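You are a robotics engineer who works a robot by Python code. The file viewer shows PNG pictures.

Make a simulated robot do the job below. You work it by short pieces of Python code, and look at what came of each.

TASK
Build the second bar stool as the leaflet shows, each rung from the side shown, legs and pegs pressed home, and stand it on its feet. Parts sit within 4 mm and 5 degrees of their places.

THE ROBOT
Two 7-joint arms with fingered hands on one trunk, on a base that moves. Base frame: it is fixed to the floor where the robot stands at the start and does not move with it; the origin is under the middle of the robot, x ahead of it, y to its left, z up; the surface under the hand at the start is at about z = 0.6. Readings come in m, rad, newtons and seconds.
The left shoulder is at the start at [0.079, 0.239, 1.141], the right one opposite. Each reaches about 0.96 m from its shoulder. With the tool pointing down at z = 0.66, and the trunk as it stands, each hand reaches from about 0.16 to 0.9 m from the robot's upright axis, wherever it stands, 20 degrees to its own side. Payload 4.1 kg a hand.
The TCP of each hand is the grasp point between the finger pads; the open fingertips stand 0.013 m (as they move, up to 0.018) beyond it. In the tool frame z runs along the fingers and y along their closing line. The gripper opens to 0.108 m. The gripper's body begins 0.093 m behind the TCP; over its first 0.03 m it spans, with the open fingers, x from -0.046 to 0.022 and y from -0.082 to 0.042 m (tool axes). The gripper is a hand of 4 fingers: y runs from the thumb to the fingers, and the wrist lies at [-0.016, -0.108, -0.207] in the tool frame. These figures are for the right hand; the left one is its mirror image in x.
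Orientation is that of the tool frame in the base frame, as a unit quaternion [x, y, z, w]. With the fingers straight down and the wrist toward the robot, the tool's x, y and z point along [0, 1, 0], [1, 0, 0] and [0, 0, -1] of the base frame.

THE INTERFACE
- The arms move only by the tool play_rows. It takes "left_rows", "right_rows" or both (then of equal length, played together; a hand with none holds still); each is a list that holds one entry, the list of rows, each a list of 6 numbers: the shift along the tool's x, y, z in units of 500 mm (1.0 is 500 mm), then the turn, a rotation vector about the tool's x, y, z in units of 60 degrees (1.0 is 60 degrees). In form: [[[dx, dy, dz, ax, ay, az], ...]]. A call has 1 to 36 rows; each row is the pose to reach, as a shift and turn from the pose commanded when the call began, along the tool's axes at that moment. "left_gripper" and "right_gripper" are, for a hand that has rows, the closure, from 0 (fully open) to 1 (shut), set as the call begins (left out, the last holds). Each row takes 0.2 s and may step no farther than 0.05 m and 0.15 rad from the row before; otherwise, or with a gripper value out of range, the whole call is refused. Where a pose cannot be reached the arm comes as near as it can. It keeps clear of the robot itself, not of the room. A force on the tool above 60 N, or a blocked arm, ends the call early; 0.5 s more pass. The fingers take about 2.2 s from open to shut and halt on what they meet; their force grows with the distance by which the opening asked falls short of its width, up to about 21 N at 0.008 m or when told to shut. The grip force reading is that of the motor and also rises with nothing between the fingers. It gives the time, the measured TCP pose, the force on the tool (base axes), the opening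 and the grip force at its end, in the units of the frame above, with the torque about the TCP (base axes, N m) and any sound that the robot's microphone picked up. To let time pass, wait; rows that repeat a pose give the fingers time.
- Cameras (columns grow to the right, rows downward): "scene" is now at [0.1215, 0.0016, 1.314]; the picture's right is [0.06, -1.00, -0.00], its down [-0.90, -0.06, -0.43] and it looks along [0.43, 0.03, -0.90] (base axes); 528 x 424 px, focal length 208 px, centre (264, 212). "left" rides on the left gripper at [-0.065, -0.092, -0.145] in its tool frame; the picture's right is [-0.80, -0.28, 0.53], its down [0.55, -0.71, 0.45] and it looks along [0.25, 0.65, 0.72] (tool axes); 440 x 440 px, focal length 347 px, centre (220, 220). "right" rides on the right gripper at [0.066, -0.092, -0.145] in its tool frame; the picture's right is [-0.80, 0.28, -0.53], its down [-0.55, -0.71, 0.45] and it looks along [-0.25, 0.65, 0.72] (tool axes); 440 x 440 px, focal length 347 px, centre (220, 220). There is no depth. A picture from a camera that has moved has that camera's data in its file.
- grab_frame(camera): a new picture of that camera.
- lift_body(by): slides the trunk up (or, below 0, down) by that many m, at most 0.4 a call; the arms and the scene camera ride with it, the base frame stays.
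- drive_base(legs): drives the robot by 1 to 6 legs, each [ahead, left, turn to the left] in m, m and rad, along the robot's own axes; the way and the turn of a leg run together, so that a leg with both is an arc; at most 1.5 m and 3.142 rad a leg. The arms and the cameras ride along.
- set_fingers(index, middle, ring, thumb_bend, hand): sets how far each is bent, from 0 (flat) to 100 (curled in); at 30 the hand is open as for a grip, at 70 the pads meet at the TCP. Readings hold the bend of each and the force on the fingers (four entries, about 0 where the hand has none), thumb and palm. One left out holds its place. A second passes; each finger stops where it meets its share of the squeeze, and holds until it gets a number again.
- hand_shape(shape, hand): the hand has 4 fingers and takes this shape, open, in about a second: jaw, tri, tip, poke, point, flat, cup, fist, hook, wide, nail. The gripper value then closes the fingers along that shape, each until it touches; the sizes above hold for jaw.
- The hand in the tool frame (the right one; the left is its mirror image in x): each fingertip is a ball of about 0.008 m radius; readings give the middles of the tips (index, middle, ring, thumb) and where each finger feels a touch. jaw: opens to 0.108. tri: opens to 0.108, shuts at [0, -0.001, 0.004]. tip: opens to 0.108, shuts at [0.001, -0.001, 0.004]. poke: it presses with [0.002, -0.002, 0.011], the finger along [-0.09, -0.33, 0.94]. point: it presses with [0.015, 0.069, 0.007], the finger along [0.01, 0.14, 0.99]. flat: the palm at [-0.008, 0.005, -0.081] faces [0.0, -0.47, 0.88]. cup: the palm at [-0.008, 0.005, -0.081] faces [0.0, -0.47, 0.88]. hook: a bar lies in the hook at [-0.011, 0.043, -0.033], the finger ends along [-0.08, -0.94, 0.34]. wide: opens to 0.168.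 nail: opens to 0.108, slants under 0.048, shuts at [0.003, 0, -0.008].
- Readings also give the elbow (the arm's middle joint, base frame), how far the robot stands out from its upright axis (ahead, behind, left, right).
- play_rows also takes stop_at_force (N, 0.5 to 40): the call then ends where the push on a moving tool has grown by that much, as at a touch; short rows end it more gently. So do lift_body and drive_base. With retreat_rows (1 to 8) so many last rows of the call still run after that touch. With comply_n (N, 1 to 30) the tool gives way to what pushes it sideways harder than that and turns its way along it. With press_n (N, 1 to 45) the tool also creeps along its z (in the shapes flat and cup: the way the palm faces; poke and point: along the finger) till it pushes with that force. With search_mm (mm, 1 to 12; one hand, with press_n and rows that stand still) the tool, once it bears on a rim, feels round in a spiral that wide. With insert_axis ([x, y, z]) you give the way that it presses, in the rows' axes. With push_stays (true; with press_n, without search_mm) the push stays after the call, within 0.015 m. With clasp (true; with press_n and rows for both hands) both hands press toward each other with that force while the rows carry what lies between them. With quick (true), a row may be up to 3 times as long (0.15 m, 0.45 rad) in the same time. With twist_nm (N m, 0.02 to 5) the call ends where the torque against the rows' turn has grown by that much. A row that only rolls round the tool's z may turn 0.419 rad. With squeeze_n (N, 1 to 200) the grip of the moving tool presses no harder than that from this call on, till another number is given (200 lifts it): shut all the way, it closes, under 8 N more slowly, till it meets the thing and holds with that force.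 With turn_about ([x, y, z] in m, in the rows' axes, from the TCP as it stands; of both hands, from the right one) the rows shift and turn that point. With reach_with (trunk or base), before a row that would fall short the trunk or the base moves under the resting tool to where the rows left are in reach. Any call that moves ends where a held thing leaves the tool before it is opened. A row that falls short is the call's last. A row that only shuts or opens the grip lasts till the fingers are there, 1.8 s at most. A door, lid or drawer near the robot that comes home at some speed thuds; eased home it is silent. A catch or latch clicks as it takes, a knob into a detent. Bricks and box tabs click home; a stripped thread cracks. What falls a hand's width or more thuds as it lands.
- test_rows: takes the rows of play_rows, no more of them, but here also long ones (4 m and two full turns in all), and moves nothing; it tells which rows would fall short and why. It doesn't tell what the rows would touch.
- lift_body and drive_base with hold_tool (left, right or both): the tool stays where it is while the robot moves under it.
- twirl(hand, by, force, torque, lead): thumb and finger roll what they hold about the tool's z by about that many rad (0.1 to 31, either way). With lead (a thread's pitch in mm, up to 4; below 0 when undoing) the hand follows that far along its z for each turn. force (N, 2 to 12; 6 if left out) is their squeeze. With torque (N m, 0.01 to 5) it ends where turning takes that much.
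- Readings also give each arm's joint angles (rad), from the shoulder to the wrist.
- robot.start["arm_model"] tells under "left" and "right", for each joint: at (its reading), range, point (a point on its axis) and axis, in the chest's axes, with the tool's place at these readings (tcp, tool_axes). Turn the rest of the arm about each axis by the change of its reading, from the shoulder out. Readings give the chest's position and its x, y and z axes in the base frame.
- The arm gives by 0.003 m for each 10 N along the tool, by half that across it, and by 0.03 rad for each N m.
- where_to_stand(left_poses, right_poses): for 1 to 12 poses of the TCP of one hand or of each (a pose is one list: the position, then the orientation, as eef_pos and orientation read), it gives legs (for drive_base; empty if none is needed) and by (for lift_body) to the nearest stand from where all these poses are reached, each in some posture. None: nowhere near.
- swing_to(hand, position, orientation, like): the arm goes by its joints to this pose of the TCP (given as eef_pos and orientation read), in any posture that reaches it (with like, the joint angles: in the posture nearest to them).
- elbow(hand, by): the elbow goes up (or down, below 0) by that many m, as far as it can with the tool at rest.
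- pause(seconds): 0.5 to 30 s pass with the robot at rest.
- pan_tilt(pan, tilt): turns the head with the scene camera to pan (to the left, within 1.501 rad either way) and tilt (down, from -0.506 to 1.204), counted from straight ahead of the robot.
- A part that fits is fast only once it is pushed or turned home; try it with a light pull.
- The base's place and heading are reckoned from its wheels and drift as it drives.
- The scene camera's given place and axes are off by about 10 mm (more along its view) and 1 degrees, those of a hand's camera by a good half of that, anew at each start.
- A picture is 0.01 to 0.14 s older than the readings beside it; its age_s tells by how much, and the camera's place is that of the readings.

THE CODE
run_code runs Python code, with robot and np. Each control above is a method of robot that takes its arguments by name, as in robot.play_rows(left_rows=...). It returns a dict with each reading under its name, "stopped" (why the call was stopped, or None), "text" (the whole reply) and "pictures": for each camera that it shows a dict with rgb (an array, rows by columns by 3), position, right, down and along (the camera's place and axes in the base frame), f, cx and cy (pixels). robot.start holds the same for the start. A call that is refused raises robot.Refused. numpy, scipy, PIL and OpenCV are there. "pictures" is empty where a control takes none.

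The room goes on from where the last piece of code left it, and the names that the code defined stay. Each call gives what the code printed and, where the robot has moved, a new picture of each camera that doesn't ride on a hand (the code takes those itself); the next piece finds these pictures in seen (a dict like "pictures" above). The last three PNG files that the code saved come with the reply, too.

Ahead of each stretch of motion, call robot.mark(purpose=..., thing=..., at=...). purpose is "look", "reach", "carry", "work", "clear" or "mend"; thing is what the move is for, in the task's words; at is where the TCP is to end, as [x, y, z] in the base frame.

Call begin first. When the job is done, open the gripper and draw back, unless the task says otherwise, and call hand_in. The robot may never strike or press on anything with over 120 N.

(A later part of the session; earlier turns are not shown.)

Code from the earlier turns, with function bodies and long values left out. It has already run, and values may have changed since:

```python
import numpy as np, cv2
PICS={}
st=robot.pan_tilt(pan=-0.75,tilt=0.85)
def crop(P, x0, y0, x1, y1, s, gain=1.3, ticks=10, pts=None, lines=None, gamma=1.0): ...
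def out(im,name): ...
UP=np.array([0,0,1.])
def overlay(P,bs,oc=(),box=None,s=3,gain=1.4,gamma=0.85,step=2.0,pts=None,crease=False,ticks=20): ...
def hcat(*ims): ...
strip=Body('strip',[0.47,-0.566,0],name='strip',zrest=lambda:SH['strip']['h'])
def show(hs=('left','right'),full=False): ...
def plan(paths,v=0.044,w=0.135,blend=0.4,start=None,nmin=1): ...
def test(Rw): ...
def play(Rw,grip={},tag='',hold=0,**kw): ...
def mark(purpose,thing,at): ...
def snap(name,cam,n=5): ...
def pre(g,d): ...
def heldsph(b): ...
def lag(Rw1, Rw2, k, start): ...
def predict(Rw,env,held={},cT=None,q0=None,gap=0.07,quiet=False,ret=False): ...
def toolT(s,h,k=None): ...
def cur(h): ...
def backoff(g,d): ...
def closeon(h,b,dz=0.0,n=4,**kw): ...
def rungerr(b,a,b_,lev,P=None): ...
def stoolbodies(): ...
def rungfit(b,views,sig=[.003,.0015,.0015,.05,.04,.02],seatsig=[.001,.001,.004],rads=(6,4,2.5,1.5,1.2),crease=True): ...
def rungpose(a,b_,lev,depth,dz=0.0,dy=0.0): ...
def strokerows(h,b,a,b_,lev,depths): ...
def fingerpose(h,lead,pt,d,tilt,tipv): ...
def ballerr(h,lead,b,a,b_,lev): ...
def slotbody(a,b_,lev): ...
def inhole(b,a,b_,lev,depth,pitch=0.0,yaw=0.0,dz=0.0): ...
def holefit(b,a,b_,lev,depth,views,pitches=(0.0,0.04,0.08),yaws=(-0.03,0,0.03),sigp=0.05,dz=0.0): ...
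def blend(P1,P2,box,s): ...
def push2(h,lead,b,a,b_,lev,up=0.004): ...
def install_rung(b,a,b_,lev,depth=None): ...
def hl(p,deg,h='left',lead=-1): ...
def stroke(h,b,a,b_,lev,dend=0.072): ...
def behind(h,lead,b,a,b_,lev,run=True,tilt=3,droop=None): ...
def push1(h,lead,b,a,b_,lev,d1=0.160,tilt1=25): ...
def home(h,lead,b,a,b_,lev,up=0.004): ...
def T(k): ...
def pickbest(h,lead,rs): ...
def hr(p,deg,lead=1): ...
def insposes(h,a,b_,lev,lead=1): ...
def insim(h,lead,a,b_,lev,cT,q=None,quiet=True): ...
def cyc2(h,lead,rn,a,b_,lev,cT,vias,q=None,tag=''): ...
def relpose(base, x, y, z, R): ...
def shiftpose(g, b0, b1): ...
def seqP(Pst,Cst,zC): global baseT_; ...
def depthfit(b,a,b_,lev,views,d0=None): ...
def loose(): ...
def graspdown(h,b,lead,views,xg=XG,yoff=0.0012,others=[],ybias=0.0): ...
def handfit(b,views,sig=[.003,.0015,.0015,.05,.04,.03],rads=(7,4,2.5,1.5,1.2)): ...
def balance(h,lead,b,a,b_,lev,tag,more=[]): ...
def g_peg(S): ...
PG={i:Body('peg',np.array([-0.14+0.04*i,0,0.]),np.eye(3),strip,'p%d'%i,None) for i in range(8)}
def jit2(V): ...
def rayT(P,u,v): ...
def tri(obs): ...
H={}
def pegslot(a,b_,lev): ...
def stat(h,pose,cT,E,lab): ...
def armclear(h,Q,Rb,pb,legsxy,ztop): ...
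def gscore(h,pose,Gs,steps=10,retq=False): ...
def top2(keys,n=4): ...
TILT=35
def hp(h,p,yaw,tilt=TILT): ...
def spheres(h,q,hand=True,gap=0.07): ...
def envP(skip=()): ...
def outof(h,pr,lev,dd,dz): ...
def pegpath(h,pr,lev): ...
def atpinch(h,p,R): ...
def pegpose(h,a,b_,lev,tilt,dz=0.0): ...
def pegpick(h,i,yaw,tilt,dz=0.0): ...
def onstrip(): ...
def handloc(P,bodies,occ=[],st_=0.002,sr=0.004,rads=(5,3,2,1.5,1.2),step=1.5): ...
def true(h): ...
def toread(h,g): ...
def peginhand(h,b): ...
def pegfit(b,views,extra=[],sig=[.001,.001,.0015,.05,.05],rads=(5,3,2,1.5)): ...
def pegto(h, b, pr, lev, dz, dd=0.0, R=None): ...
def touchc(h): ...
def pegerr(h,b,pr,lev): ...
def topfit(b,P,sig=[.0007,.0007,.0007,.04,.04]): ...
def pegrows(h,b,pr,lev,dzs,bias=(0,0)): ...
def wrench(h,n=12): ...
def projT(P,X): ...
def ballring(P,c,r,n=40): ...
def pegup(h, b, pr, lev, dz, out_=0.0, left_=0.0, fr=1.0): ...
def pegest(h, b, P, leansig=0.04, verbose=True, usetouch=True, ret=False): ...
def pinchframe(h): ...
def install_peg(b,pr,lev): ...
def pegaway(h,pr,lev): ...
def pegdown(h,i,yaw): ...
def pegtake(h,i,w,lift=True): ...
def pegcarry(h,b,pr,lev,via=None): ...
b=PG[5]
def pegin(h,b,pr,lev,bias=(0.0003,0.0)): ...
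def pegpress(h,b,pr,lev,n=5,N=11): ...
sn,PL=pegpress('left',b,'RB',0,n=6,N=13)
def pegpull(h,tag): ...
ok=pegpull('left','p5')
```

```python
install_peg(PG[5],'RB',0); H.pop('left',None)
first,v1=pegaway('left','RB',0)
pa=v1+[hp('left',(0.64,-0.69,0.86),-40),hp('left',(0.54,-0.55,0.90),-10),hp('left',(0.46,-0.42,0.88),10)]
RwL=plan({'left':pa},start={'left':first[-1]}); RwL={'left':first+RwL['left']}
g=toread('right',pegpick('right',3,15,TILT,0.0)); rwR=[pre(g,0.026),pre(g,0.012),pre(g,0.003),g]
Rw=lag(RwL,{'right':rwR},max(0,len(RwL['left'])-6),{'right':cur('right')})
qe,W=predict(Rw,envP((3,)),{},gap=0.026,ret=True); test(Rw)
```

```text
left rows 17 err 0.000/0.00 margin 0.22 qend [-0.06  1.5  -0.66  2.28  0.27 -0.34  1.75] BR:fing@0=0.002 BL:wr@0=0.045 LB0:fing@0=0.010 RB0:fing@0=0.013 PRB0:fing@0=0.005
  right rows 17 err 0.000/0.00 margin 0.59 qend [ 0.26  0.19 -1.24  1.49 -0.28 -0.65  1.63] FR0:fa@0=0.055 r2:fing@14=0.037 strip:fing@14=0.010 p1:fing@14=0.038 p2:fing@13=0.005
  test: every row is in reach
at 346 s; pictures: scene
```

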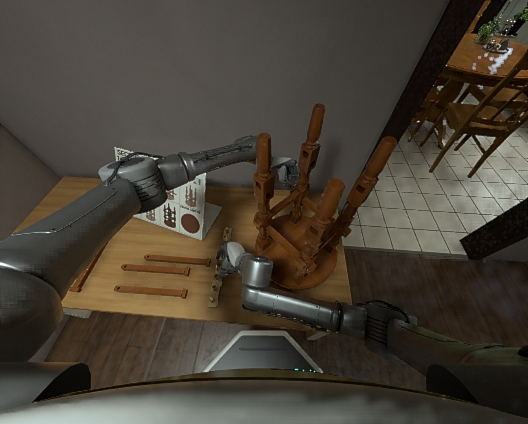

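```python
Rw=lag(RwL,{'right':rwR},max(0,len(RwL['left'])-3),{'right':cur('right')})
mark('reach','peg',g[0]); play(Rw,grip={'left':0.76},tag='left back, right down p3'); show()
PR=snap('pk3r2','right'); handloc(PR,[strip]+onstrip()+loose(),[]); w=peginhand('right',PG[3])
out(hcat(overlay(PR,[strip]+onstrip()+loose(),box=(110,200,330,420),s=4,gain=1.8),crop(PR,170,250,280,360,8,gain=2.2)),'a.png')
```

```text
t=351.5 stopped=None base [ 0.028 -0.777  0.076] chest z 1.217 | left joints allow a turn about the tool's z of: [6.283, -1.92] | right joints allow a turn about the tool's z of: [0.873, -5.934]
  left p [ 0.4614 -0.4231  0.8823] F [ 0.5 -0.6 -0.7] M [-0.01  0.03  0.02] gap 0.0297 grip 0.0 ff [0.0, 0.1, 0.1, 0.0, 0.1, 0.1] q [-0.09  1.48 -0.61  2.31  0.36 -0.39  1.66]
  right p [ 0.4462 -0.5786  0.6354] F [0.7 0.4 0. ] M [-0.01 -0.04  0.02] gap 0.026 grip 0.1 ff [0.0, 0.1, 0.0, 0.0, 0.0, 0.0] q [ 0.26  0.19 -1.24  1.49 -0.26 -0.66  1.62]
pk3r2 n=749 med=0.24
  tool correction [ 0.2 -1.5 -2.1  0.5  7.5  0.1]
  peg centre from pinch (tool mm) [ 0.3  0.7 -0.9] world [ 0.7 -0.1  0.9] axis in pinch frame [ 0.575 -0.006 -0.818]
at 352 s; pictures: scene, a.png
```

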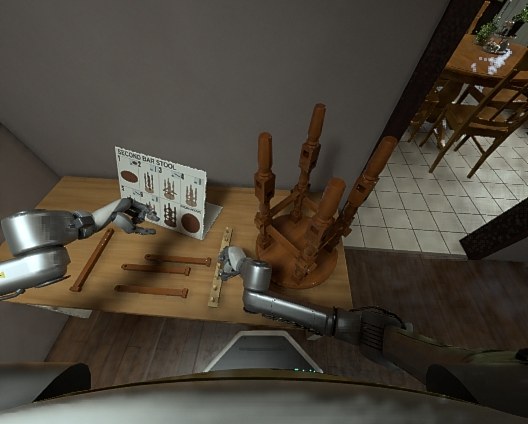

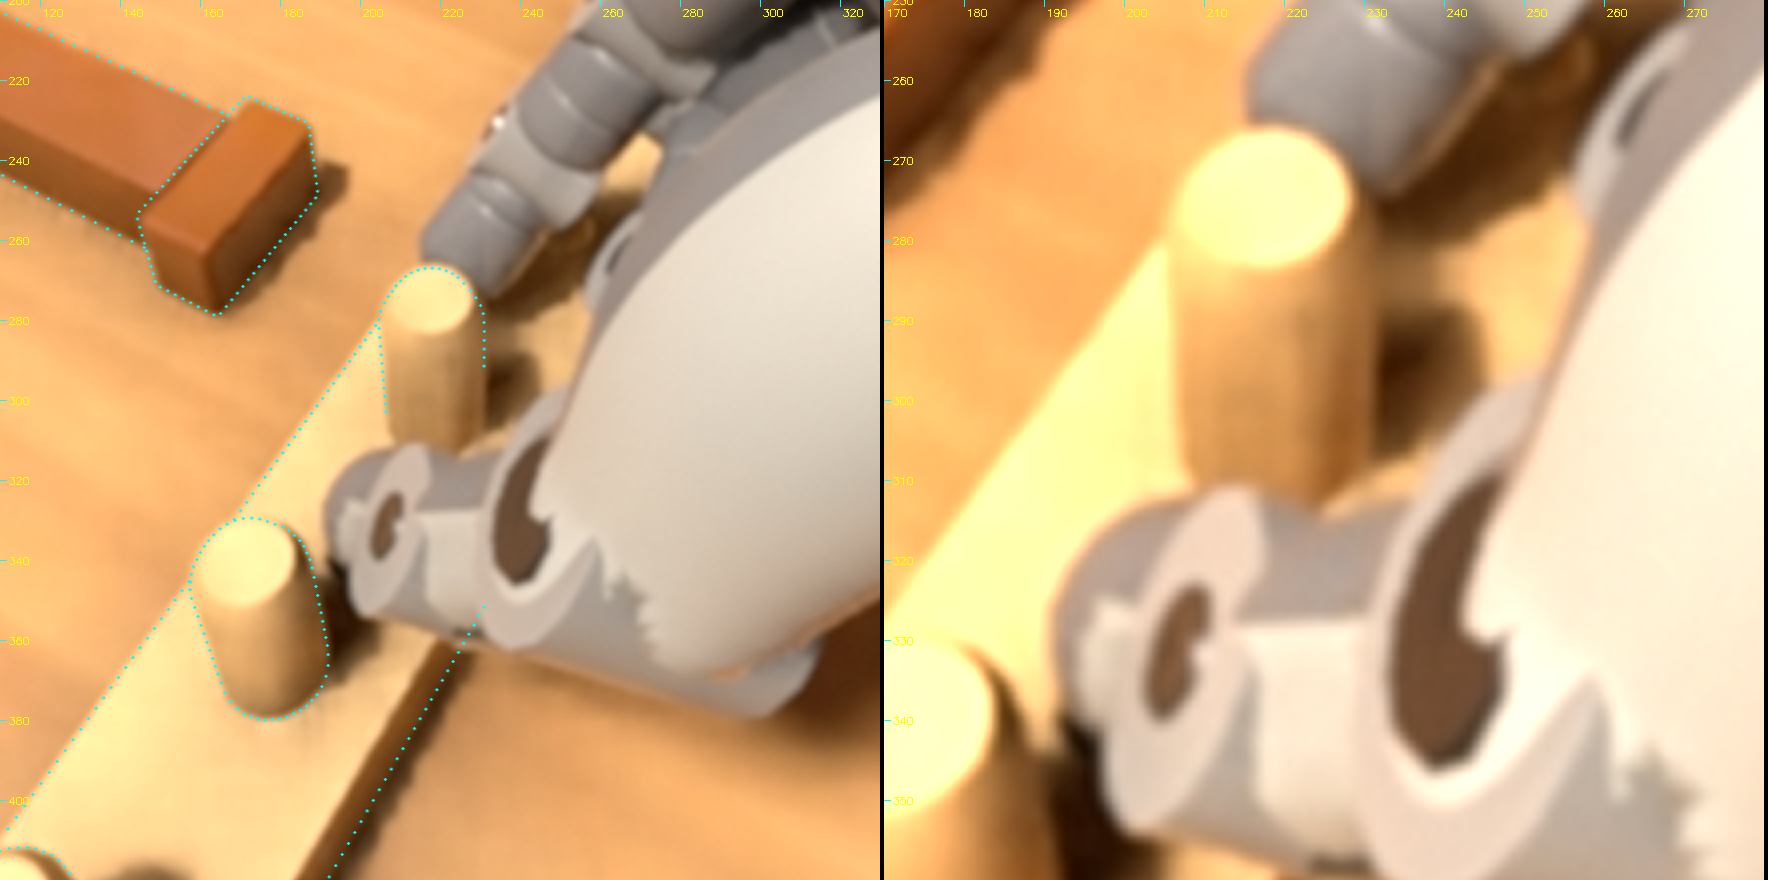

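```python
def tiprings(P,h):
    tp,tR=toolT(P['state'],h,P['station']); T=P['state'][h+'_fingertips']
    return [(ballring(P,tp+tR@np.array(T[i]),0.008),(0,255,255)) for i in (0,3)]
out(hcat(crop(PR,175,240,265,355,8,gain=1.5,pts=tiprings(PR,'right')),crop(PICS['pk5l3'],175,240,265,355,8,gain=1.9,pts=tiprings(PICS['pk5l3'],'left'))),'a.png')
```

```text
at 352 s; pictures: a.png
```

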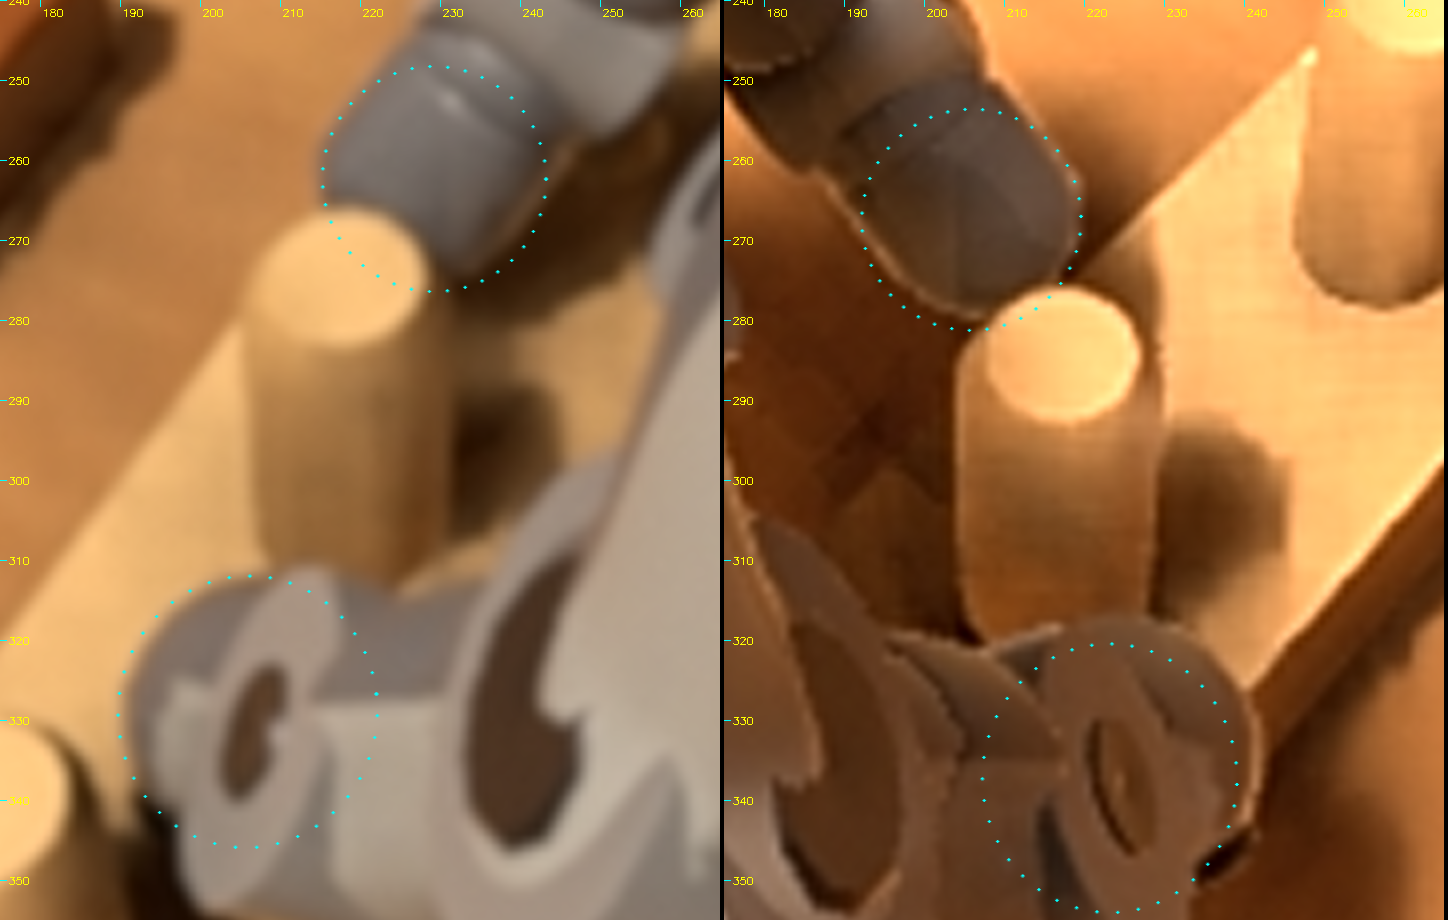

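```python
def pegtake(h,i,w,tol=0.0009):
    b=PG[i]; c=cur(h); w=w*np.array([1,1,1.0 if abs(w[2])>0.0015 else 0.0])
    if np.linalg.norm(w)>tol:
        g=(c[0]+w,c[1]); play({h:[g]},tag='centre p%d'%i)
    P=snap('pk%d%s3'%(i,h[0]),h); handloc(P,[strip]+onstrip()+loose(),[]); w=peginhand(h,b)
    if np.linalg.norm(w[:2])>0.0016: print('still off'); return False
    p,R=b.pose(); tp,tR=true(h); t_,R_=tR.T@(p-tp),tR.T@R
    closeon(h,b,0.0,n=1,squeeze_n=20)
    b.t,b.R,b.parent,b.zrest=t_,R_,h,None
    P2=snap('pk%d%s4'%(i,h[0]),h); u0=pegest(h,b,P,0.03,ret=True); u1=pegest(h,b,P2,0.03,ret=True); H[h]=heldsph(b); b.top0=u0.mean(0); print('  top moved px',(u1.mean(0)-u0.mean(0)).round(1))
    out(hcat(crop(P,190,255,250,315,12,gain=1.5),crop(P2,190,255,250,315,12,gain=1.5)),'a.png')
    return True
ok=pegtake('right',3,w)
```

```text
pk3r3 n=749 med=0.24
  tool correction [ 0.1 -1.5 -2.   0.5  7.8 -0. ]
  peg centre from pinch (tool mm) [ 0.4  0.7 -0.9] world [ 0.7 -0.1  1. ] axis in pinch frame [ 0.576 -0.006 -0.818]
t=353.0 stopped=None base [ 0.028 -0.777  0.076] chest z 1.217 | left_mean force: [0.08, -0.26, 0.1] | right_mean force: [-0.02, 0.13, 0.07] | right_touch: [[0.0004, 0.0076, 0.0026], None, None, [0.0008, -0.0059, 0.0031]] | right joints allow a turn about the tool's z of: [0.873, -5.934]
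  right p [ 0.4464 -0.5786  0.6356] F [ 0.1  1.1 -0.1] M [ 0.   -0.01  0.01] gap 0.0112 grip 20.0 ff [17.0, 0.0, 0.0, 0.2, 16.5, 0.0] q [ 0.26  0.19 -1.24  1.49 -0.26 -0.66  1.62]
     tips [[0.0007, 0.0123, 0.0047], [-0.0092, -0.0038, -0.0566], [-0.0271, -0.0069, -0.0649], [0.0012, -0.0118, 0.0034]] bend [67.0, 96.0, 98.0, 66.0]
  pk3r3 n=46 top px [217.7 274.8] r 5.25 | pinch pt [-0.1  1.1  3.4] tip [-17.7   0.5  26.4] | lean to index 2, pivot 43 mrad
  pk3r4 n=44 top px [217.2 274.9] r 5.13 | pinch pt [0.2 0.9 3.6] tip [-17.2   0.2  26.8] | lean to index 7, pivot 34 mrad
  top moved px [-0.5  0. ]
at 353 s; pictures: scene, a.png
```

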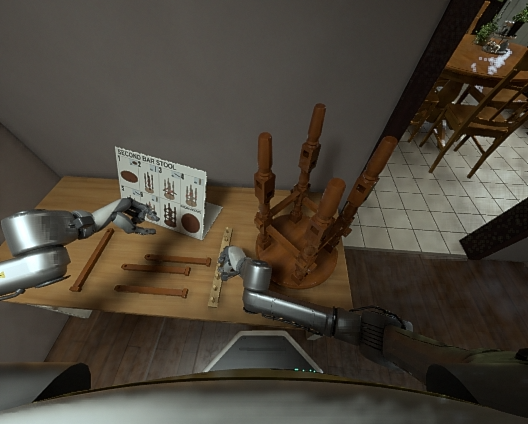

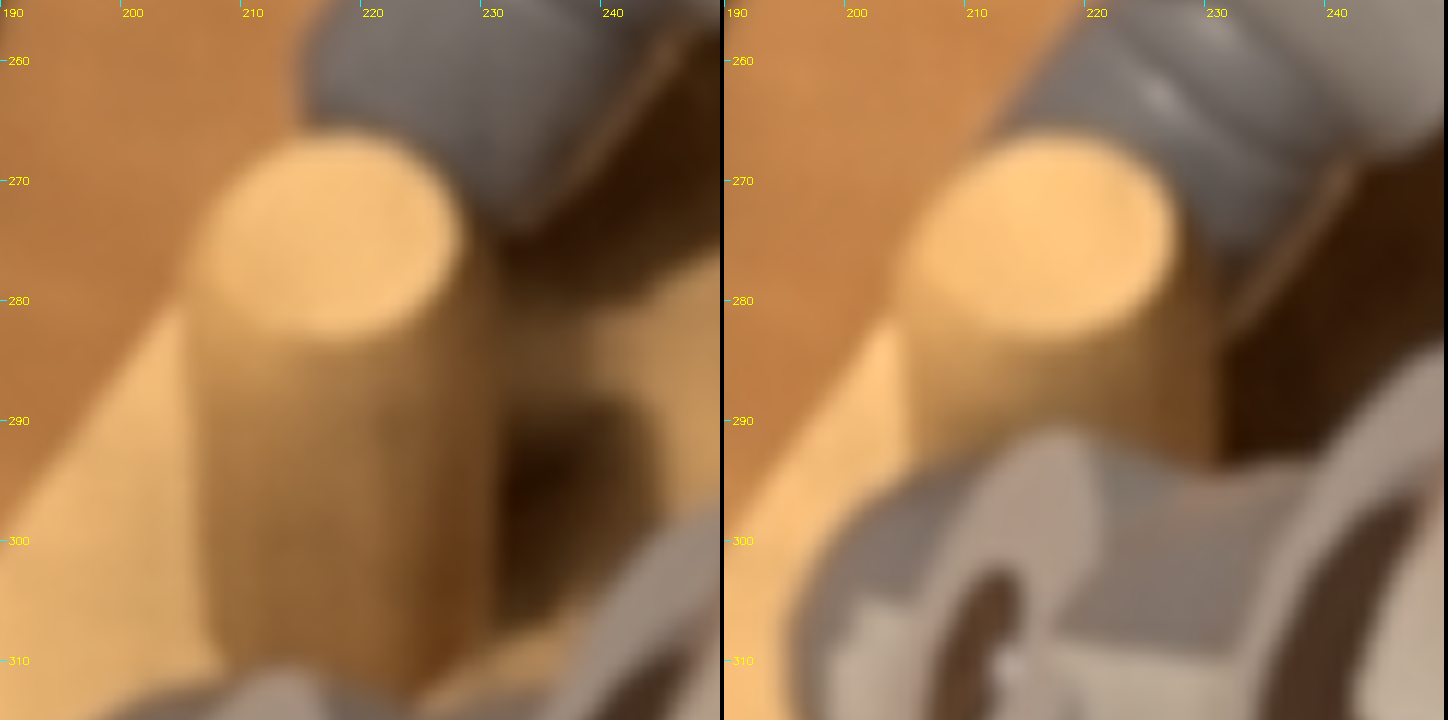

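```python
h='right'; b=PG[3]
def rightvia(pr,lev):
    z=pegpose('right',pr[0],pr[1],lev,TILT,0.03)[0][2]
    v=[hp('right',(0.36,-0.64,0.715),17),hp('right',(0.295,-0.78,0.725),22),hp('right',(0.295,-0.95,0.74),28),hp('right',(0.40,-1.08,0.78+(z-0.87)*0.5),36)]
    return v+([hp('right',(0.53,-1.09,z-0.005),44)] if pr=='FR' else [hp('right',(0.57,-1.115,z-0.01),44),hp('right',(0.68,-1.02,z),46)])
Rw=pegcarry(h,b,'FR',0,via=rightvia('FR',0))
qe,W=predict(Rw,envP((3,)),H,gap=0.012,ret=True); test(Rw); print(W[h]['Q'].round(2))
```

```text
right rows 25 err 0.000/0.00 margin 0.27 qend [ 0.9   1.32 -1.5   1.5  -0.39  0.76  2.14] FL:palm@10=0.034 FR:fing@24=0.005 FR0:held@24=0.010 FL0:palm@10=0.033 RB0:held@24=0.050 r2:fing@0=0.038 strip:fing@0=0.013 p1:fing@0=0.044 p2:fing@0=0.010 body:wr@8=-0.005
  test: every row is in reach
[[ 0.27  0.19 -1.24  1.49 -0.25 -0.66  1.61]
 [ 0.28  0.2  -1.24  1.52 -0.24 -0.69  1.61]
 [ 0.29  0.21 -1.25  1.58 -0.22 -0.73  1.6 ]
 [ 0.3   0.23 -1.25  1.64 -0.2  -0.79  1.59]
 [ 0.27  0.28 -1.27  1.76 -0.21 -0.83  1.58]
 [ 0.21  0.35 -1.3   1.88 -0.23 -0.87  1.57]
 [ 0.16  0.44 -1.32  1.99 -0.25 -0.87  1.56]
 [ 0.12  0.55 -1.33  2.08 -0.27 -0.84  1.55]
 [ 0.07  0.66 -1.33  2.15 -0.28 -0.78  1.55]
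 [ 0.03  0.78 -1.32  2.2  -0.3  -0.7   1.55]
 [-0.01  0.9  -1.29  2.24 -0.3  -0.59  1.55]
 [-0.04  1.03 -1.25  2.25 -0.29 -0.47  1.56]
 [-0.08  1.14 -1.2   2.24 -0.29 -0.33  1.57]
 [-0.1   1.25 -1.14  2.21 -0.26 -0.18  1.58]
 [-0.08  1.35 -1.11  2.17 -0.22 -0.04  1.58]
 [-0.    1.43 -1.14  2.11 -0.17  0.09  1.6 ]
 [ 0.11  1.5  -1.19  2.03 -0.14  0.23  1.62]
 [ 0.26  1.54 -1.28  1.95 -0.15  0.36  1.68]
 [ 0.42  1.55 -1.37  1.86 -0.2   0.48  1.78]
 [ 0.57  1.55 -1.42  1.78 -0.26  0.58  1.89]
 [ 0.69  1.52 -1.45  1.69 -0.31  0.69  1.99]
 [ 0.8   1.46 -1.47  1.59 -0.35  0.77  2.06]
 [ 0.88  1.37 -1.49  1.5  -0.38  0.8   2.12]
 [ 0.91  1.32 -1.5   1.46 -0.39  0.8   2.14]
 [ 0.9   1.32 -1.5   1.5  -0.39  0.76  2.14]]
at 353 s; pictures: scene
```

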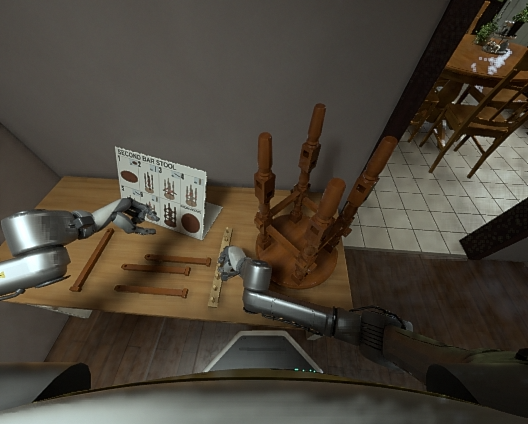

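```python
def pegarrive(h,b,pr,lev):
    P=snap('in'+b.name+'a',h); handloc(P,stoolbodies(),[b]); u=pegest(h,b,P,0.012,ret=True); dpx=u.mean(0)-b.top0; print('  top moved px since the pick',dpx.round(1)); pegerr(h,b,pr,lev)
    box=(120,170,340,390) if h=='left' else (100,170,320,390)
    out(hcat(overlay(P,stoolbodies()+[b],box=box,s=4,crease=True,step=2,gain=1.6),overlay(P,stoolbodies()+[b],s=2,crease=True,step=3)),'a.png'); return P
mark('carry','peg',Rw[h][-1][0]); play(Rw,tag='carry p3'); show((h,),full=True); PR=pegarrive(h,b,'FR',0)
```

```text
t=358.5 stopped=None base [ 0.028 -0.777  0.076] chest z 1.217 | right_touch: [[0.0024, 0.008, 0.0029], None, None, [0.002, -0.0058, 0.0033]] | right joints allow a turn about the tool's z of: [0.524, -5.585]
  right p [ 0.5846 -1.0293  0.8732] F [-0.3 -0.5  0.2] M [-0.03 -0.04  0.  ] gap 0.0111 grip 20.1 ff [18.4, 0.1, 0.1, 0.0, 18.5, 0.0] q [ 0.85  1.33 -1.43  1.52 -0.44  0.76  2.18]
     tips [[0.003, 0.0121, 0.0037], [-0.0086, -0.0027, -0.0631], [-0.0272, -0.0051, -0.0709], [0.0011, -0.0113, 0.0025]] bend [67.0, 100.0, 100.0, 66.0]
inp3a n=2271 med=0.44
  tool correction [ 1.2  0.9 -0.7  1.4 -0.7  0.9]
  inp3a n=19 top px [216.7 274.5] r 5.05 | pinch pt [0.8 1.2 4. ] tip [-15.8   0.8  27.8] | lean to index -5, pivot 1 mrad
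  top moved px since the pick [-1.  -0.3]
  pin tip from hole: out 5.1 left -3.2 | head base up 24.6 mm | lean out 3 left -4 mrad
at 359 s; pictures: scene, a.png
```

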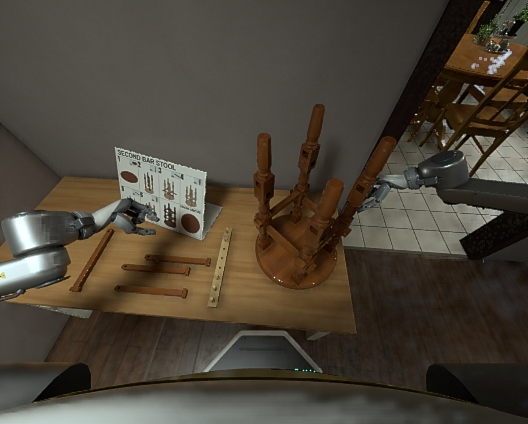

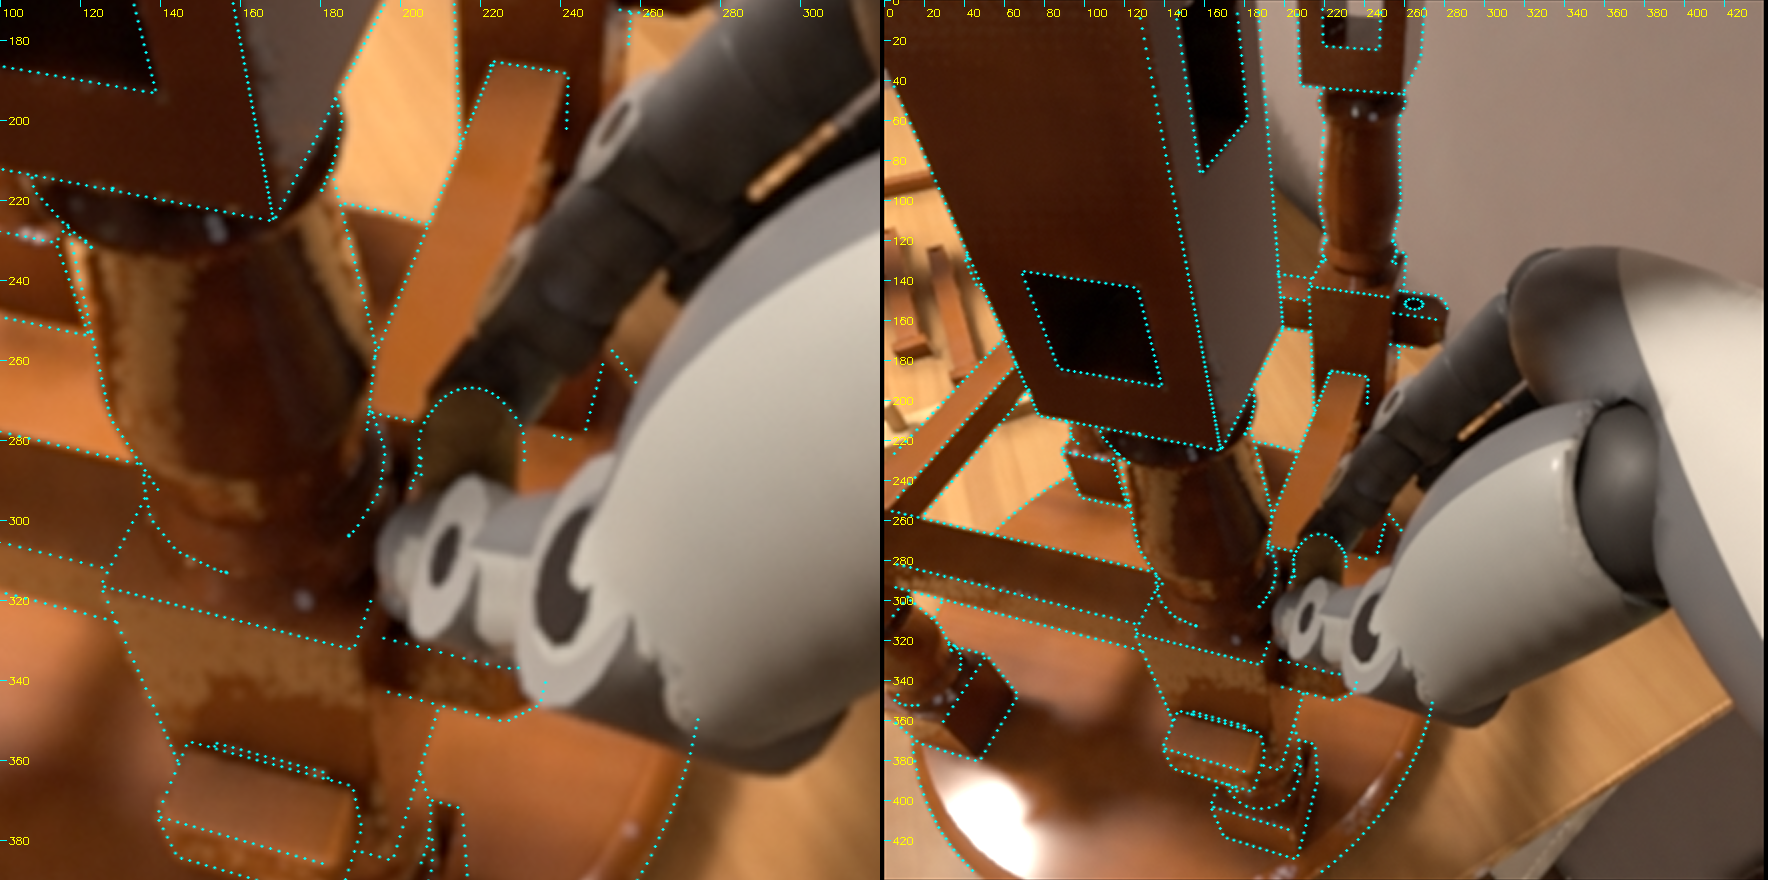

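```python
b.t=b.t+np.array([0.0006,0,0.0004])*0+pinchframe(h)@np.array([0.82,0,0.57])*0.0007
PR=pegin(h,b,'FR',0,bias=(0.0003,0.0))
out(overlay(PR,stoolbodies()+[b],box=(120,200,290,370),s=5,crease=True,step=2,gain=1.8),'a.png')
```

```text
pin tip from hole: out 4.4 left -3.2 | head base up 24.6 mm | lean out 3 left -4 mrad
  right rows 6 err 0.000/0.00 margin 0.82 qend [ 0.83  1.29 -1.44  1.48 -0.44  0.75  2.16] FR:fing@3=0.002 FR0:fing@5=0.014 RB0:fing@5=0.053
t=360.5 stopped=stopped in row 6 (right hand): the force on the tool changed by as much as was asked; the commanded pose now lies on the row's line, as far along as the tool got base [ 0.028 -0.777  0.076] chest z 1.217 | right_touch: [[0.0014, 0.0079, 0.0046], None, None, [0.002, -0.0059, 0.0031]] | right joints allow a turn about the tool's z of: [0.524, -5.585] | stopped in row 6 (right hand): the force on the tool changed by as much as was asked; the commanded pose now lies on the row's line, as far along as the tool got
  right p [ 0.5833 -1.0229  0.8601] F [0.6 0.5 2.1] M [ 0.01 -0.    0.01] gap 0.0112 grip 19.9 ff [19.2, 0.0, 0.0, 0.0, 19.0, 0.0] q [ 0.84  1.3  -1.44  1.5  -0.44  0.74  2.17]
inp3b n=2169 med=0.39
  tool correction [ 0.2  2.  -1.7  2.  -1.1  3.7]
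  inp3b n=19 top px [216.9 274.4] r 5.14 | pinch pt [0.8 1.1 3.8] tip [-15.8   0.8  27.5] | lean to index -7, pivot 2 mrad
  pin tip from hole: out 0.4 left 1.8 | head base up 11.8 mm | lean out 5 left -6 mrad
at 360 s; pictures: scene, a.png
```

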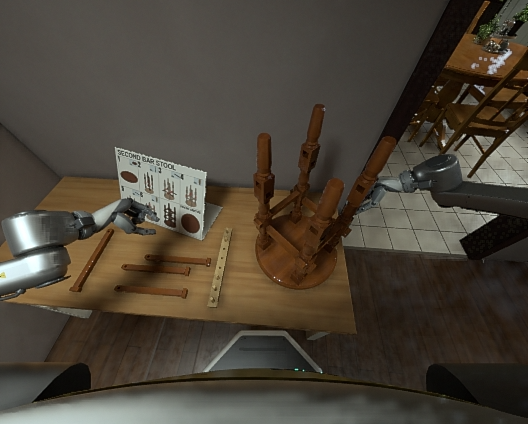

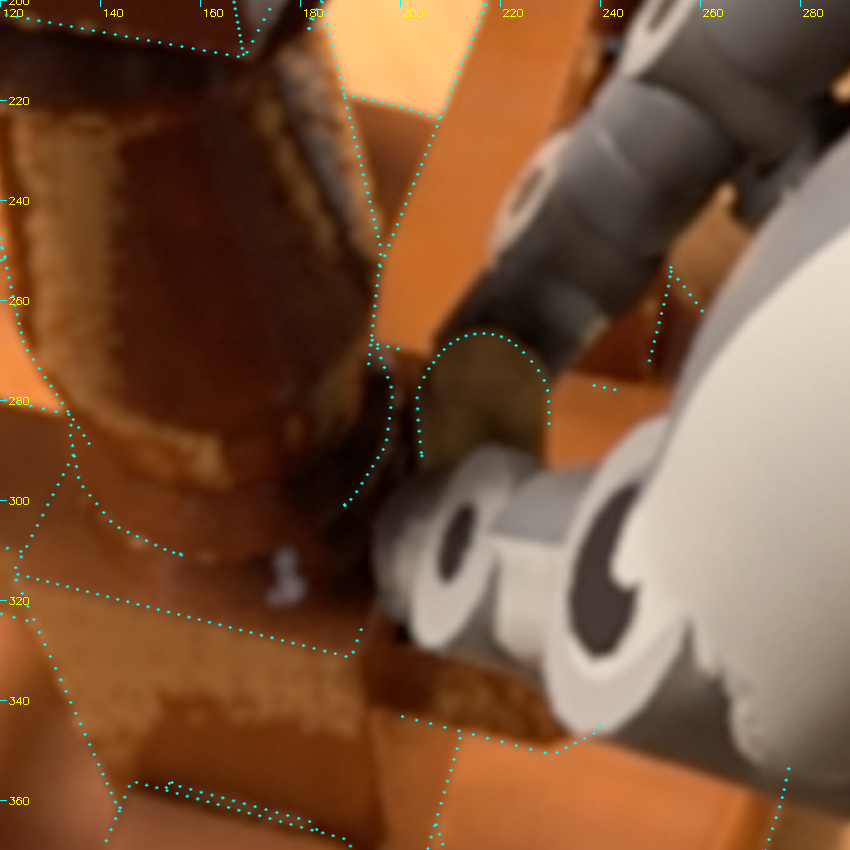

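```python
def pegagain(h,b,pr,lev,bias=(0.0003,0.0)):
    o,l,up=pegerr(h,b,pr,lev); zs=[up+0.0018,up+0.0015,up-0.001,up-0.0035,0.006]
    rw=[pegup(h,b,pr,lev,z,bias[0],bias[1],fr=0.0) for z in zs]
    play({h:rw},tag='in '+b.name,stop_at_force=6); show((h,))
    P=snap('in'+b.name+'b',h); handloc(P,stoolbodies(),[b]); pegest(h,b,P,0.012,ret=True); pegerr(h,b,pr,lev); return P
PR=pegagain(h,b,'FR',0)
```

```text
pin tip from hole: out 0.4 left 1.8 | head base up 11.8 mm | lean out 5 left -6 mrad
t=362.0 stopped=None base [ 0.028 -0.777  0.076] chest z 1.217 | right_touch: [[0.0023, 0.0077, 0.004], None, None, [0.0018, -0.0064, 0.0034]] | right joints allow a turn about the tool's z of: [0.524, -5.585]
  right p [ 0.5821 -1.0246  0.8569] F [0.3 1.5 1.6] M [ 0.08 -0.02 -0.03] gap 0.0112 grip 20.2 ff [19.7, 0.1, 0.0, 0.0, 18.2, 0.0] q [ 0.83  1.3  -1.43  1.5  -0.44  0.74  2.16]
inp3b n=2171 med=0.42
  tool correction [-0.1  0.9 -0.8  1.5  0.2  2.7]
  inp3b n=10 top px [211.9 277.7] r 4.67 | pinch pt [1.3 0.2 7.2] tip [-15.5  -0.1  30.8] | lean to index -8, pivot 8 mrad
  pin tip from hole: out 0.5 left -1.4 | head base up 7.8 mm | lean out 4 left -7 mrad
at 362 s; pictures: scene
```

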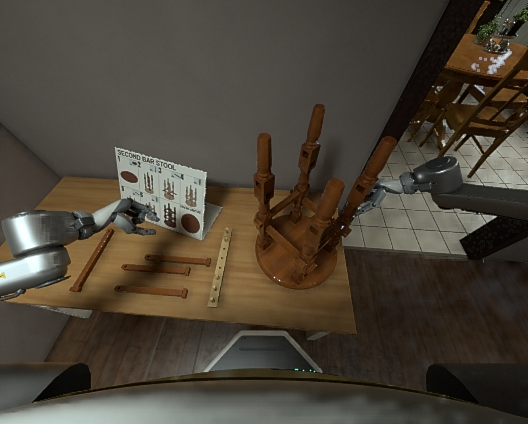

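```python
sn,PR=pegpress(h,b,'FR',0,n=9,N=13); print(sn)
out(overlay(PR,stoolbodies()+[b],box=(120,200,290,370),s=5,crease=True,step=2,gain=2.4),'a.png')
```

```text
t=364.3 stopped=None base [ 0.028 -0.777  0.076] chest z 1.217 | left_mean force: [0.03, -0.12, -0.05] | right_mean force: [-0.23, 0.41, 8.59] | right_touch: [[0.0031, 0.0092, 0.0044], None, None, [0.0014, -0.005, 0.0022]] | right joints allow a turn about the tool's z of: [0.873, -5.585]
  right p [ 0.5839 -1.0242  0.8492] F [-0.5  1.1 12.4] M [ 0.04  0.01 -0.03] gap 0.0119 grip 19.8 ff [23.2, 0.0, 0.0, 0.1, 19.7, 0.1] q [ 0.82  1.29 -1.43  1.48 -0.43  0.74  2.14]
  moved [ 0.0017  0.0004 -0.0077]
inp3c n=2181 med=0.46
  tool correction [ 0.5  0.2 -1.   2.7 -1.5  3.2]
  inp3c n=15 top px [215.6 271.8] r 5.10 | pinch pt [1.9 2.1 3.9] tip [-14.8   1.8  27.6] | lean to index -5, pivot 5 mrad
  pin tip from hole: out 1.1 left -0.4 | head base up 0.6 mm | lean out 5 left -8 mrad
False
at 364 s; pictures: scene, a.png
```

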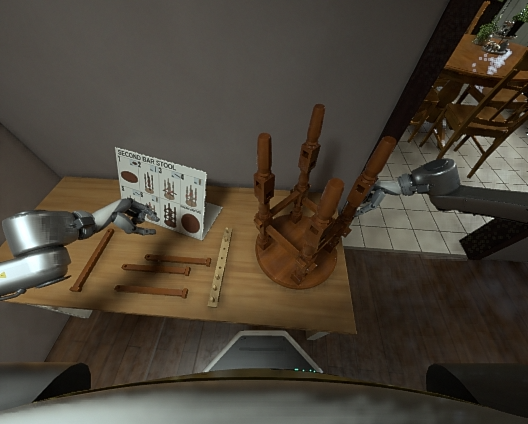

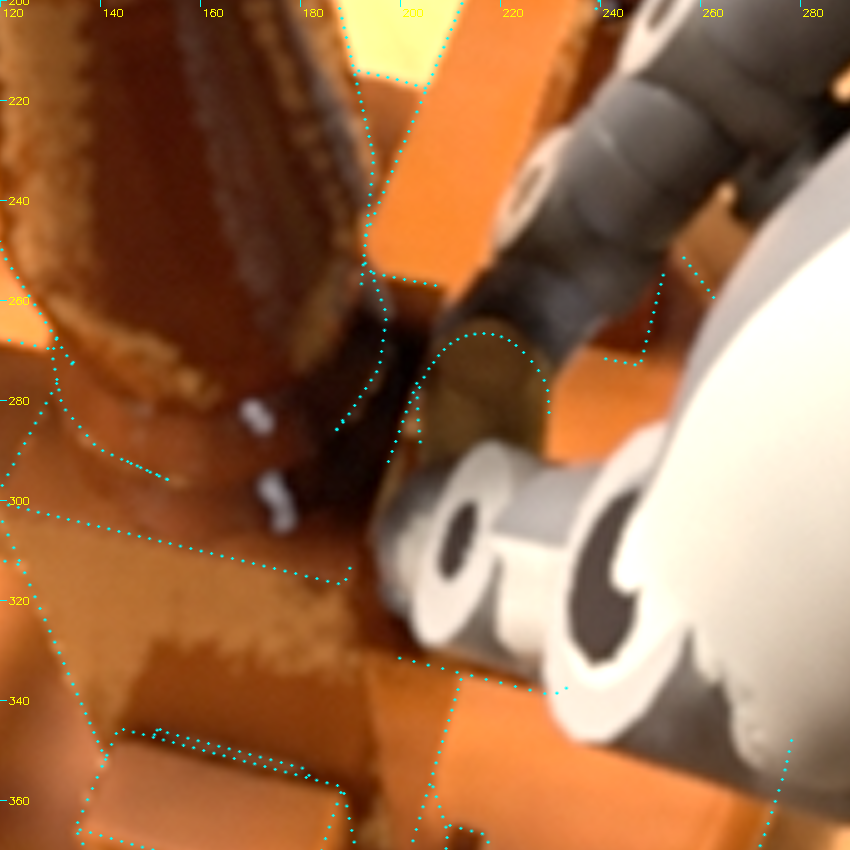

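```python
def pegpress(h,b,pr,lev,n=5,N=11,**kw):
    c=cur(h); axd=c[1].T@(-UP)
    play({h:[c]*n},tag='press '+b.name,press_n=N,insert_axis=[float(x) for x in axd],**kw); show((h,)); print('  moved',(cur(h)[0]-c[0]).round(4))
    snapd='snap' in st['text']
    P=snap('in'+b.name+'c',h); handloc(P,stoolbodies(),[b]); pegest(h,b,P,0.012,ret=True); pegerr(h,b,pr,lev); return snapd,P
sn,PR=pegpress(h,b,'FR',0,n=6,N=15,squeeze_n=200); print(sn)
out(overlay(PR,stoolbodies()+[b],box=(120,200,290,370),s=5,crease=True,step=2,gain=2.4),'a.png')
```

```text
t=366.1 stopped=None base [ 0.028 -0.777  0.076] chest z 1.217 | left_mean force: [0.0, 0.23, 0.03] | right_mean force: [-1.44, 2.47, 12.03] | right_touch: [[-0.0003, 0.0086, 0.0034], None, None, [0.001, -0.005, 0.0039]] | right joints allow a turn about the tool's z of: [0.873, -5.585] | heard: snap
  right p [ 0.583  -1.0227  0.8458] F [-1.2  2.8 14.3] M [ 0.08 -0.02  0.01] gap 0.0119 grip 21.4 ff [22.3, 0.1, 0.0, 0.0, 21.8, 0.0] q [ 0.81  1.28 -1.43  1.48 -0.43  0.74  2.14]
  moved [-0.0008  0.0015 -0.0034]
inp3c n=2160 med=0.44
  tool correction [ 0.2  0.1 -1.3  1.4  0.3 -0.9]
  inp3c n=15 top px [216.  269.4] r 4.83 | pinch pt [2.8 2.3 2.3] tip [-13.9   1.8  26. ] | lean to index 0, pivot 5 mrad
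  pin tip from hole: out -0.2 left -0.1 | head base up -2.8 mm | lean out 6 left -10 mrad
True
at 366 s; pictures: scene, a.png
```

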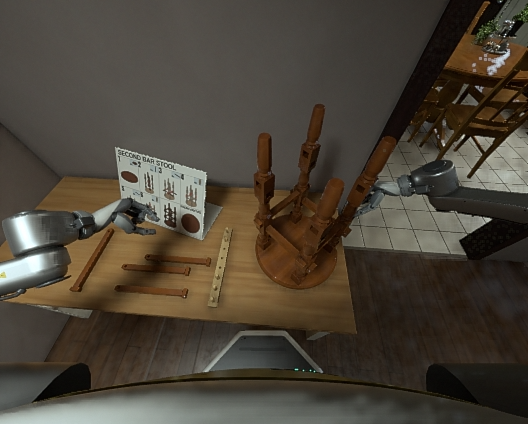

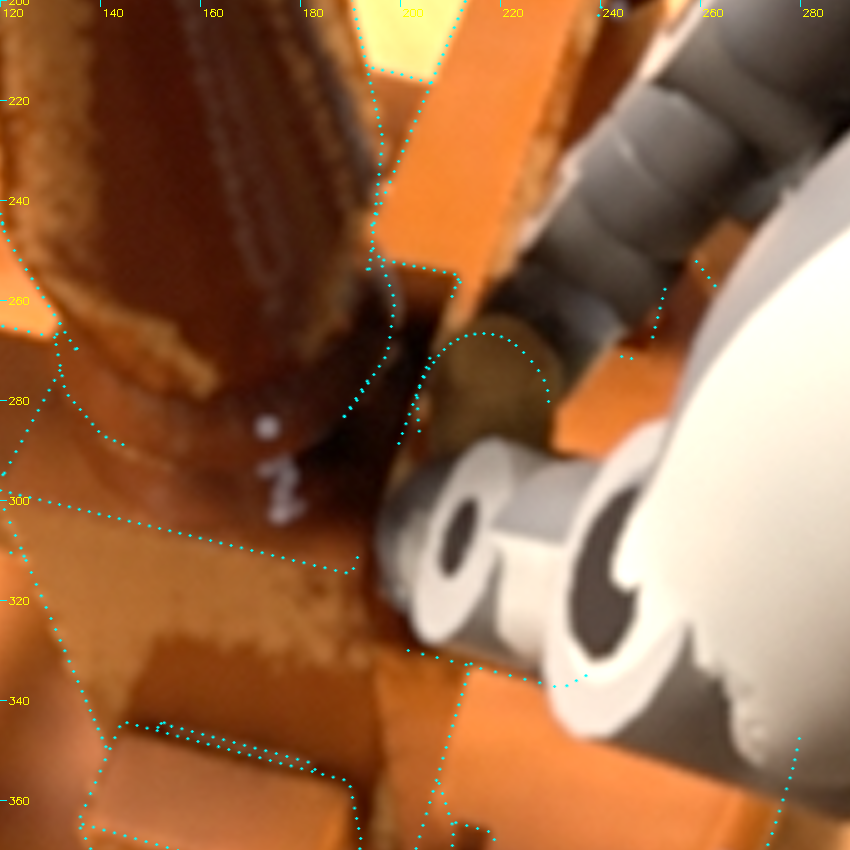

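```python
ok=pegpull('right','p3'); print(ok)
install_peg(PG[3],'FR',0); H.pop('right',None)
first,v1=pegaway('right','FR',0)
gp=pegpick('right',2,10,TILT,0.035)
pa=v1+rightvia('FR',0)[::-1][:-1]+[hp('right',(0.345,-0.65,0.715),14),pre(gp,0.012),gp]
Rw=plan({'right':pa},start={'right':first[-1]}); Rw={'right':first+Rw['right']}
qe,W=predict(Rw,envP((2,)),{},gap=0.026,ret=True); test(Rw)
for yw in (0,10,15,20,25):
    print(yw); predict({'right':[pegpick('right',2,yw,TILT,z) for z in (0.035,0.02,0.01,0)]},envP((2,)),{},gap=0.026,q0=qe)
```

```text
t=367.3 stopped=stopped in row 4 (right hand): the force on the tool changed by as much as was asked; the commanded pose now lies on the row's line, as far along as the tool got base [ 0.028 -0.777  0.076] chest z 1.218 | right_touch: [[0.0011, 0.0093, 0.0044], None, None, [0.0021, -0.0042, 0.0031]] | right joints allow a turn about the tool's z of: [0.873, -5.585] | stopped in row 4 (right hand): the force on the tool changed by as much as was asked; the commanded pose now lies on the row's line, as far along as the tool got
  right p [ 0.5834 -1.0244  0.8472] F [ 0.6  2.9 -0.1] M [ 0.02 -0.07 -0.02] gap 0.0113 grip 21.6 ff [20.9, 0.0, 0.0, 0.0, 18.5, 0.0] q [ 0.82  1.29 -1.43  1.49 -0.44  0.74  2.15]
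  rose 1.4 mm
True
  right rows 25 err 0.000/0.00 margin 0.27 qend [ 0.15  0.18 -1.24  1.64 -0.39 -0.82  1.66] FL:palm@16=0.037 FR:fing@0=0.002 FR0:fing@0=0.008 FL0:palm@16=0.033 RB0:fing@0=0.046 PFR0:fing@0=0.003 strip:fing@24=0.045 p0:fing@24=0.050 p1:fing@24=0.021 body:wr@20=-0.021
  test: every row is in reach
0
  right rows 4 err 0.000/0.00 margin 0.48 qend [ 0.04  0.08 -1.18  1.48 -0.63 -0.79  1.83] r2:fing@3=0.049 strip:fing@3=0.010 p0:fing@3=0.031 p1:fing@3=-0.001 body:fa@3=-0.013
10
  right rows 4 err 0.000/0.00 margin 0.55 qend [ 0.13  0.15 -1.23  1.52 -0.45 -0.72  1.7 ] r2:fing@3=0.046 strip:fing@3=0.010 p0:fing@3=0.035 p1:fing@3=0.004 body:fa@3=0.020
15
  right rows 4 err 0.000/0.00 margin 0.59 qend [ 0.18  0.19 -1.26  1.53 -0.36 -0.68  1.64] r2:fing@3=0.045 strip:fing@3=0.010 p0:fing@3=0.038 p1:fing@3=0.005 body:fa@3=0.037
20
  right rows 4 err 0.000/0.00 margin 0.62 qend [ 0.23  0.22 -1.29  1.54 -0.26 -0.64  1.57] r2:fing@3=0.044 strip:fing@3=0.010 p0:fing@3=0.041 p1:fing@3=0.006 body:wr@0=0.053
25
  right rows 4 err 0.000/0.00 margin 0.65 qend [ 0.29  0.25 -1.32  1.55 -0.16 -0.6   1.51] FR0:wr@1=0.054 r2:fing@3=0.043 strip:fing@3=0.010 p0:fing@3=0.044 p1:fing@3=0.008
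at 367 s; pictures: scene
```

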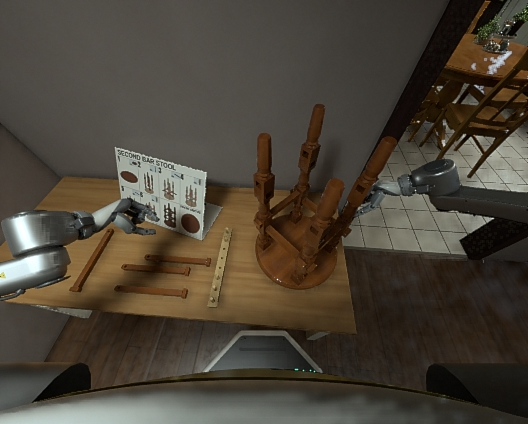

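```python
gp=pegpick('right',2,25,TILT,0.035)
pa=v1+rightvia('FR',0)[::-1][:-1]+[hp('right',(0.345,-0.66,0.71),24),pre(gp,0.012),gp]
Rw=plan({'right':pa},start={'right':first[-1]}); Rw={'right':first+Rw['right']}
qe,W=predict(Rw,envP((2,)),{},gap=0.026,ret=True); test(Rw)
mark('reach','peg',gp[0]); play(Rw,grip={'right':0.76},tag='to p2'); show(('right',),full=True)
PR=snap('pk2R','right'); handloc(PR,[strip]+onstrip()+loose(),[])
w,PR2=None,None
out(overlay(PR,[strip]+onstrip()+loose(),s=2),'a.png')
```

```text
right rows 25 err 0.000/0.00 margin 0.27 qend [ 0.33  0.28 -1.34  1.67 -0.12 -0.7   1.52] FL:palm@17=0.036 FR:fing@0=0.002 FR0:fing@0=0.008 FL0:palm@16=0.033 RB0:fing@0=0.046 PFR0:fing@0=0.003 strip:fing@24=0.045 p0:fing@24=0.053 p1:fing@24=0.023 body:wr@18=-0.004
  test: every row is in reach
t=373.6 stopped=None base [ 0.028 -0.777  0.076] chest z 1.217 | right joints allow a turn about the tool's z of: [1.047, -5.76]
  right p [ 0.4052 -0.5813  0.668 ] F [-0.4 -0.3  0.2] M [0. 0. 0.] gap 0.0227 grip 0.1 ff [0.0, 0.0, 0.0, 0.0, 0.0, 0.1] q [ 0.33  0.28 -1.35  1.67 -0.12 -0.7   1.52]
     tips [[0.0, 0.0209, 0.005], [-0.0102, -0.0035, -0.0508], [-0.0269, -0.0067, -0.0599], [-0.0009, -0.0211, 0.003]] bend [59.0, 93.0, 95.0, 61.0]
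pk2R n=1157 med=0.29
  tool correction [ 0.1 -1.6 -0.7  7.8  2.9  7.5]
at 374 s; pictures: scene, a.png
```

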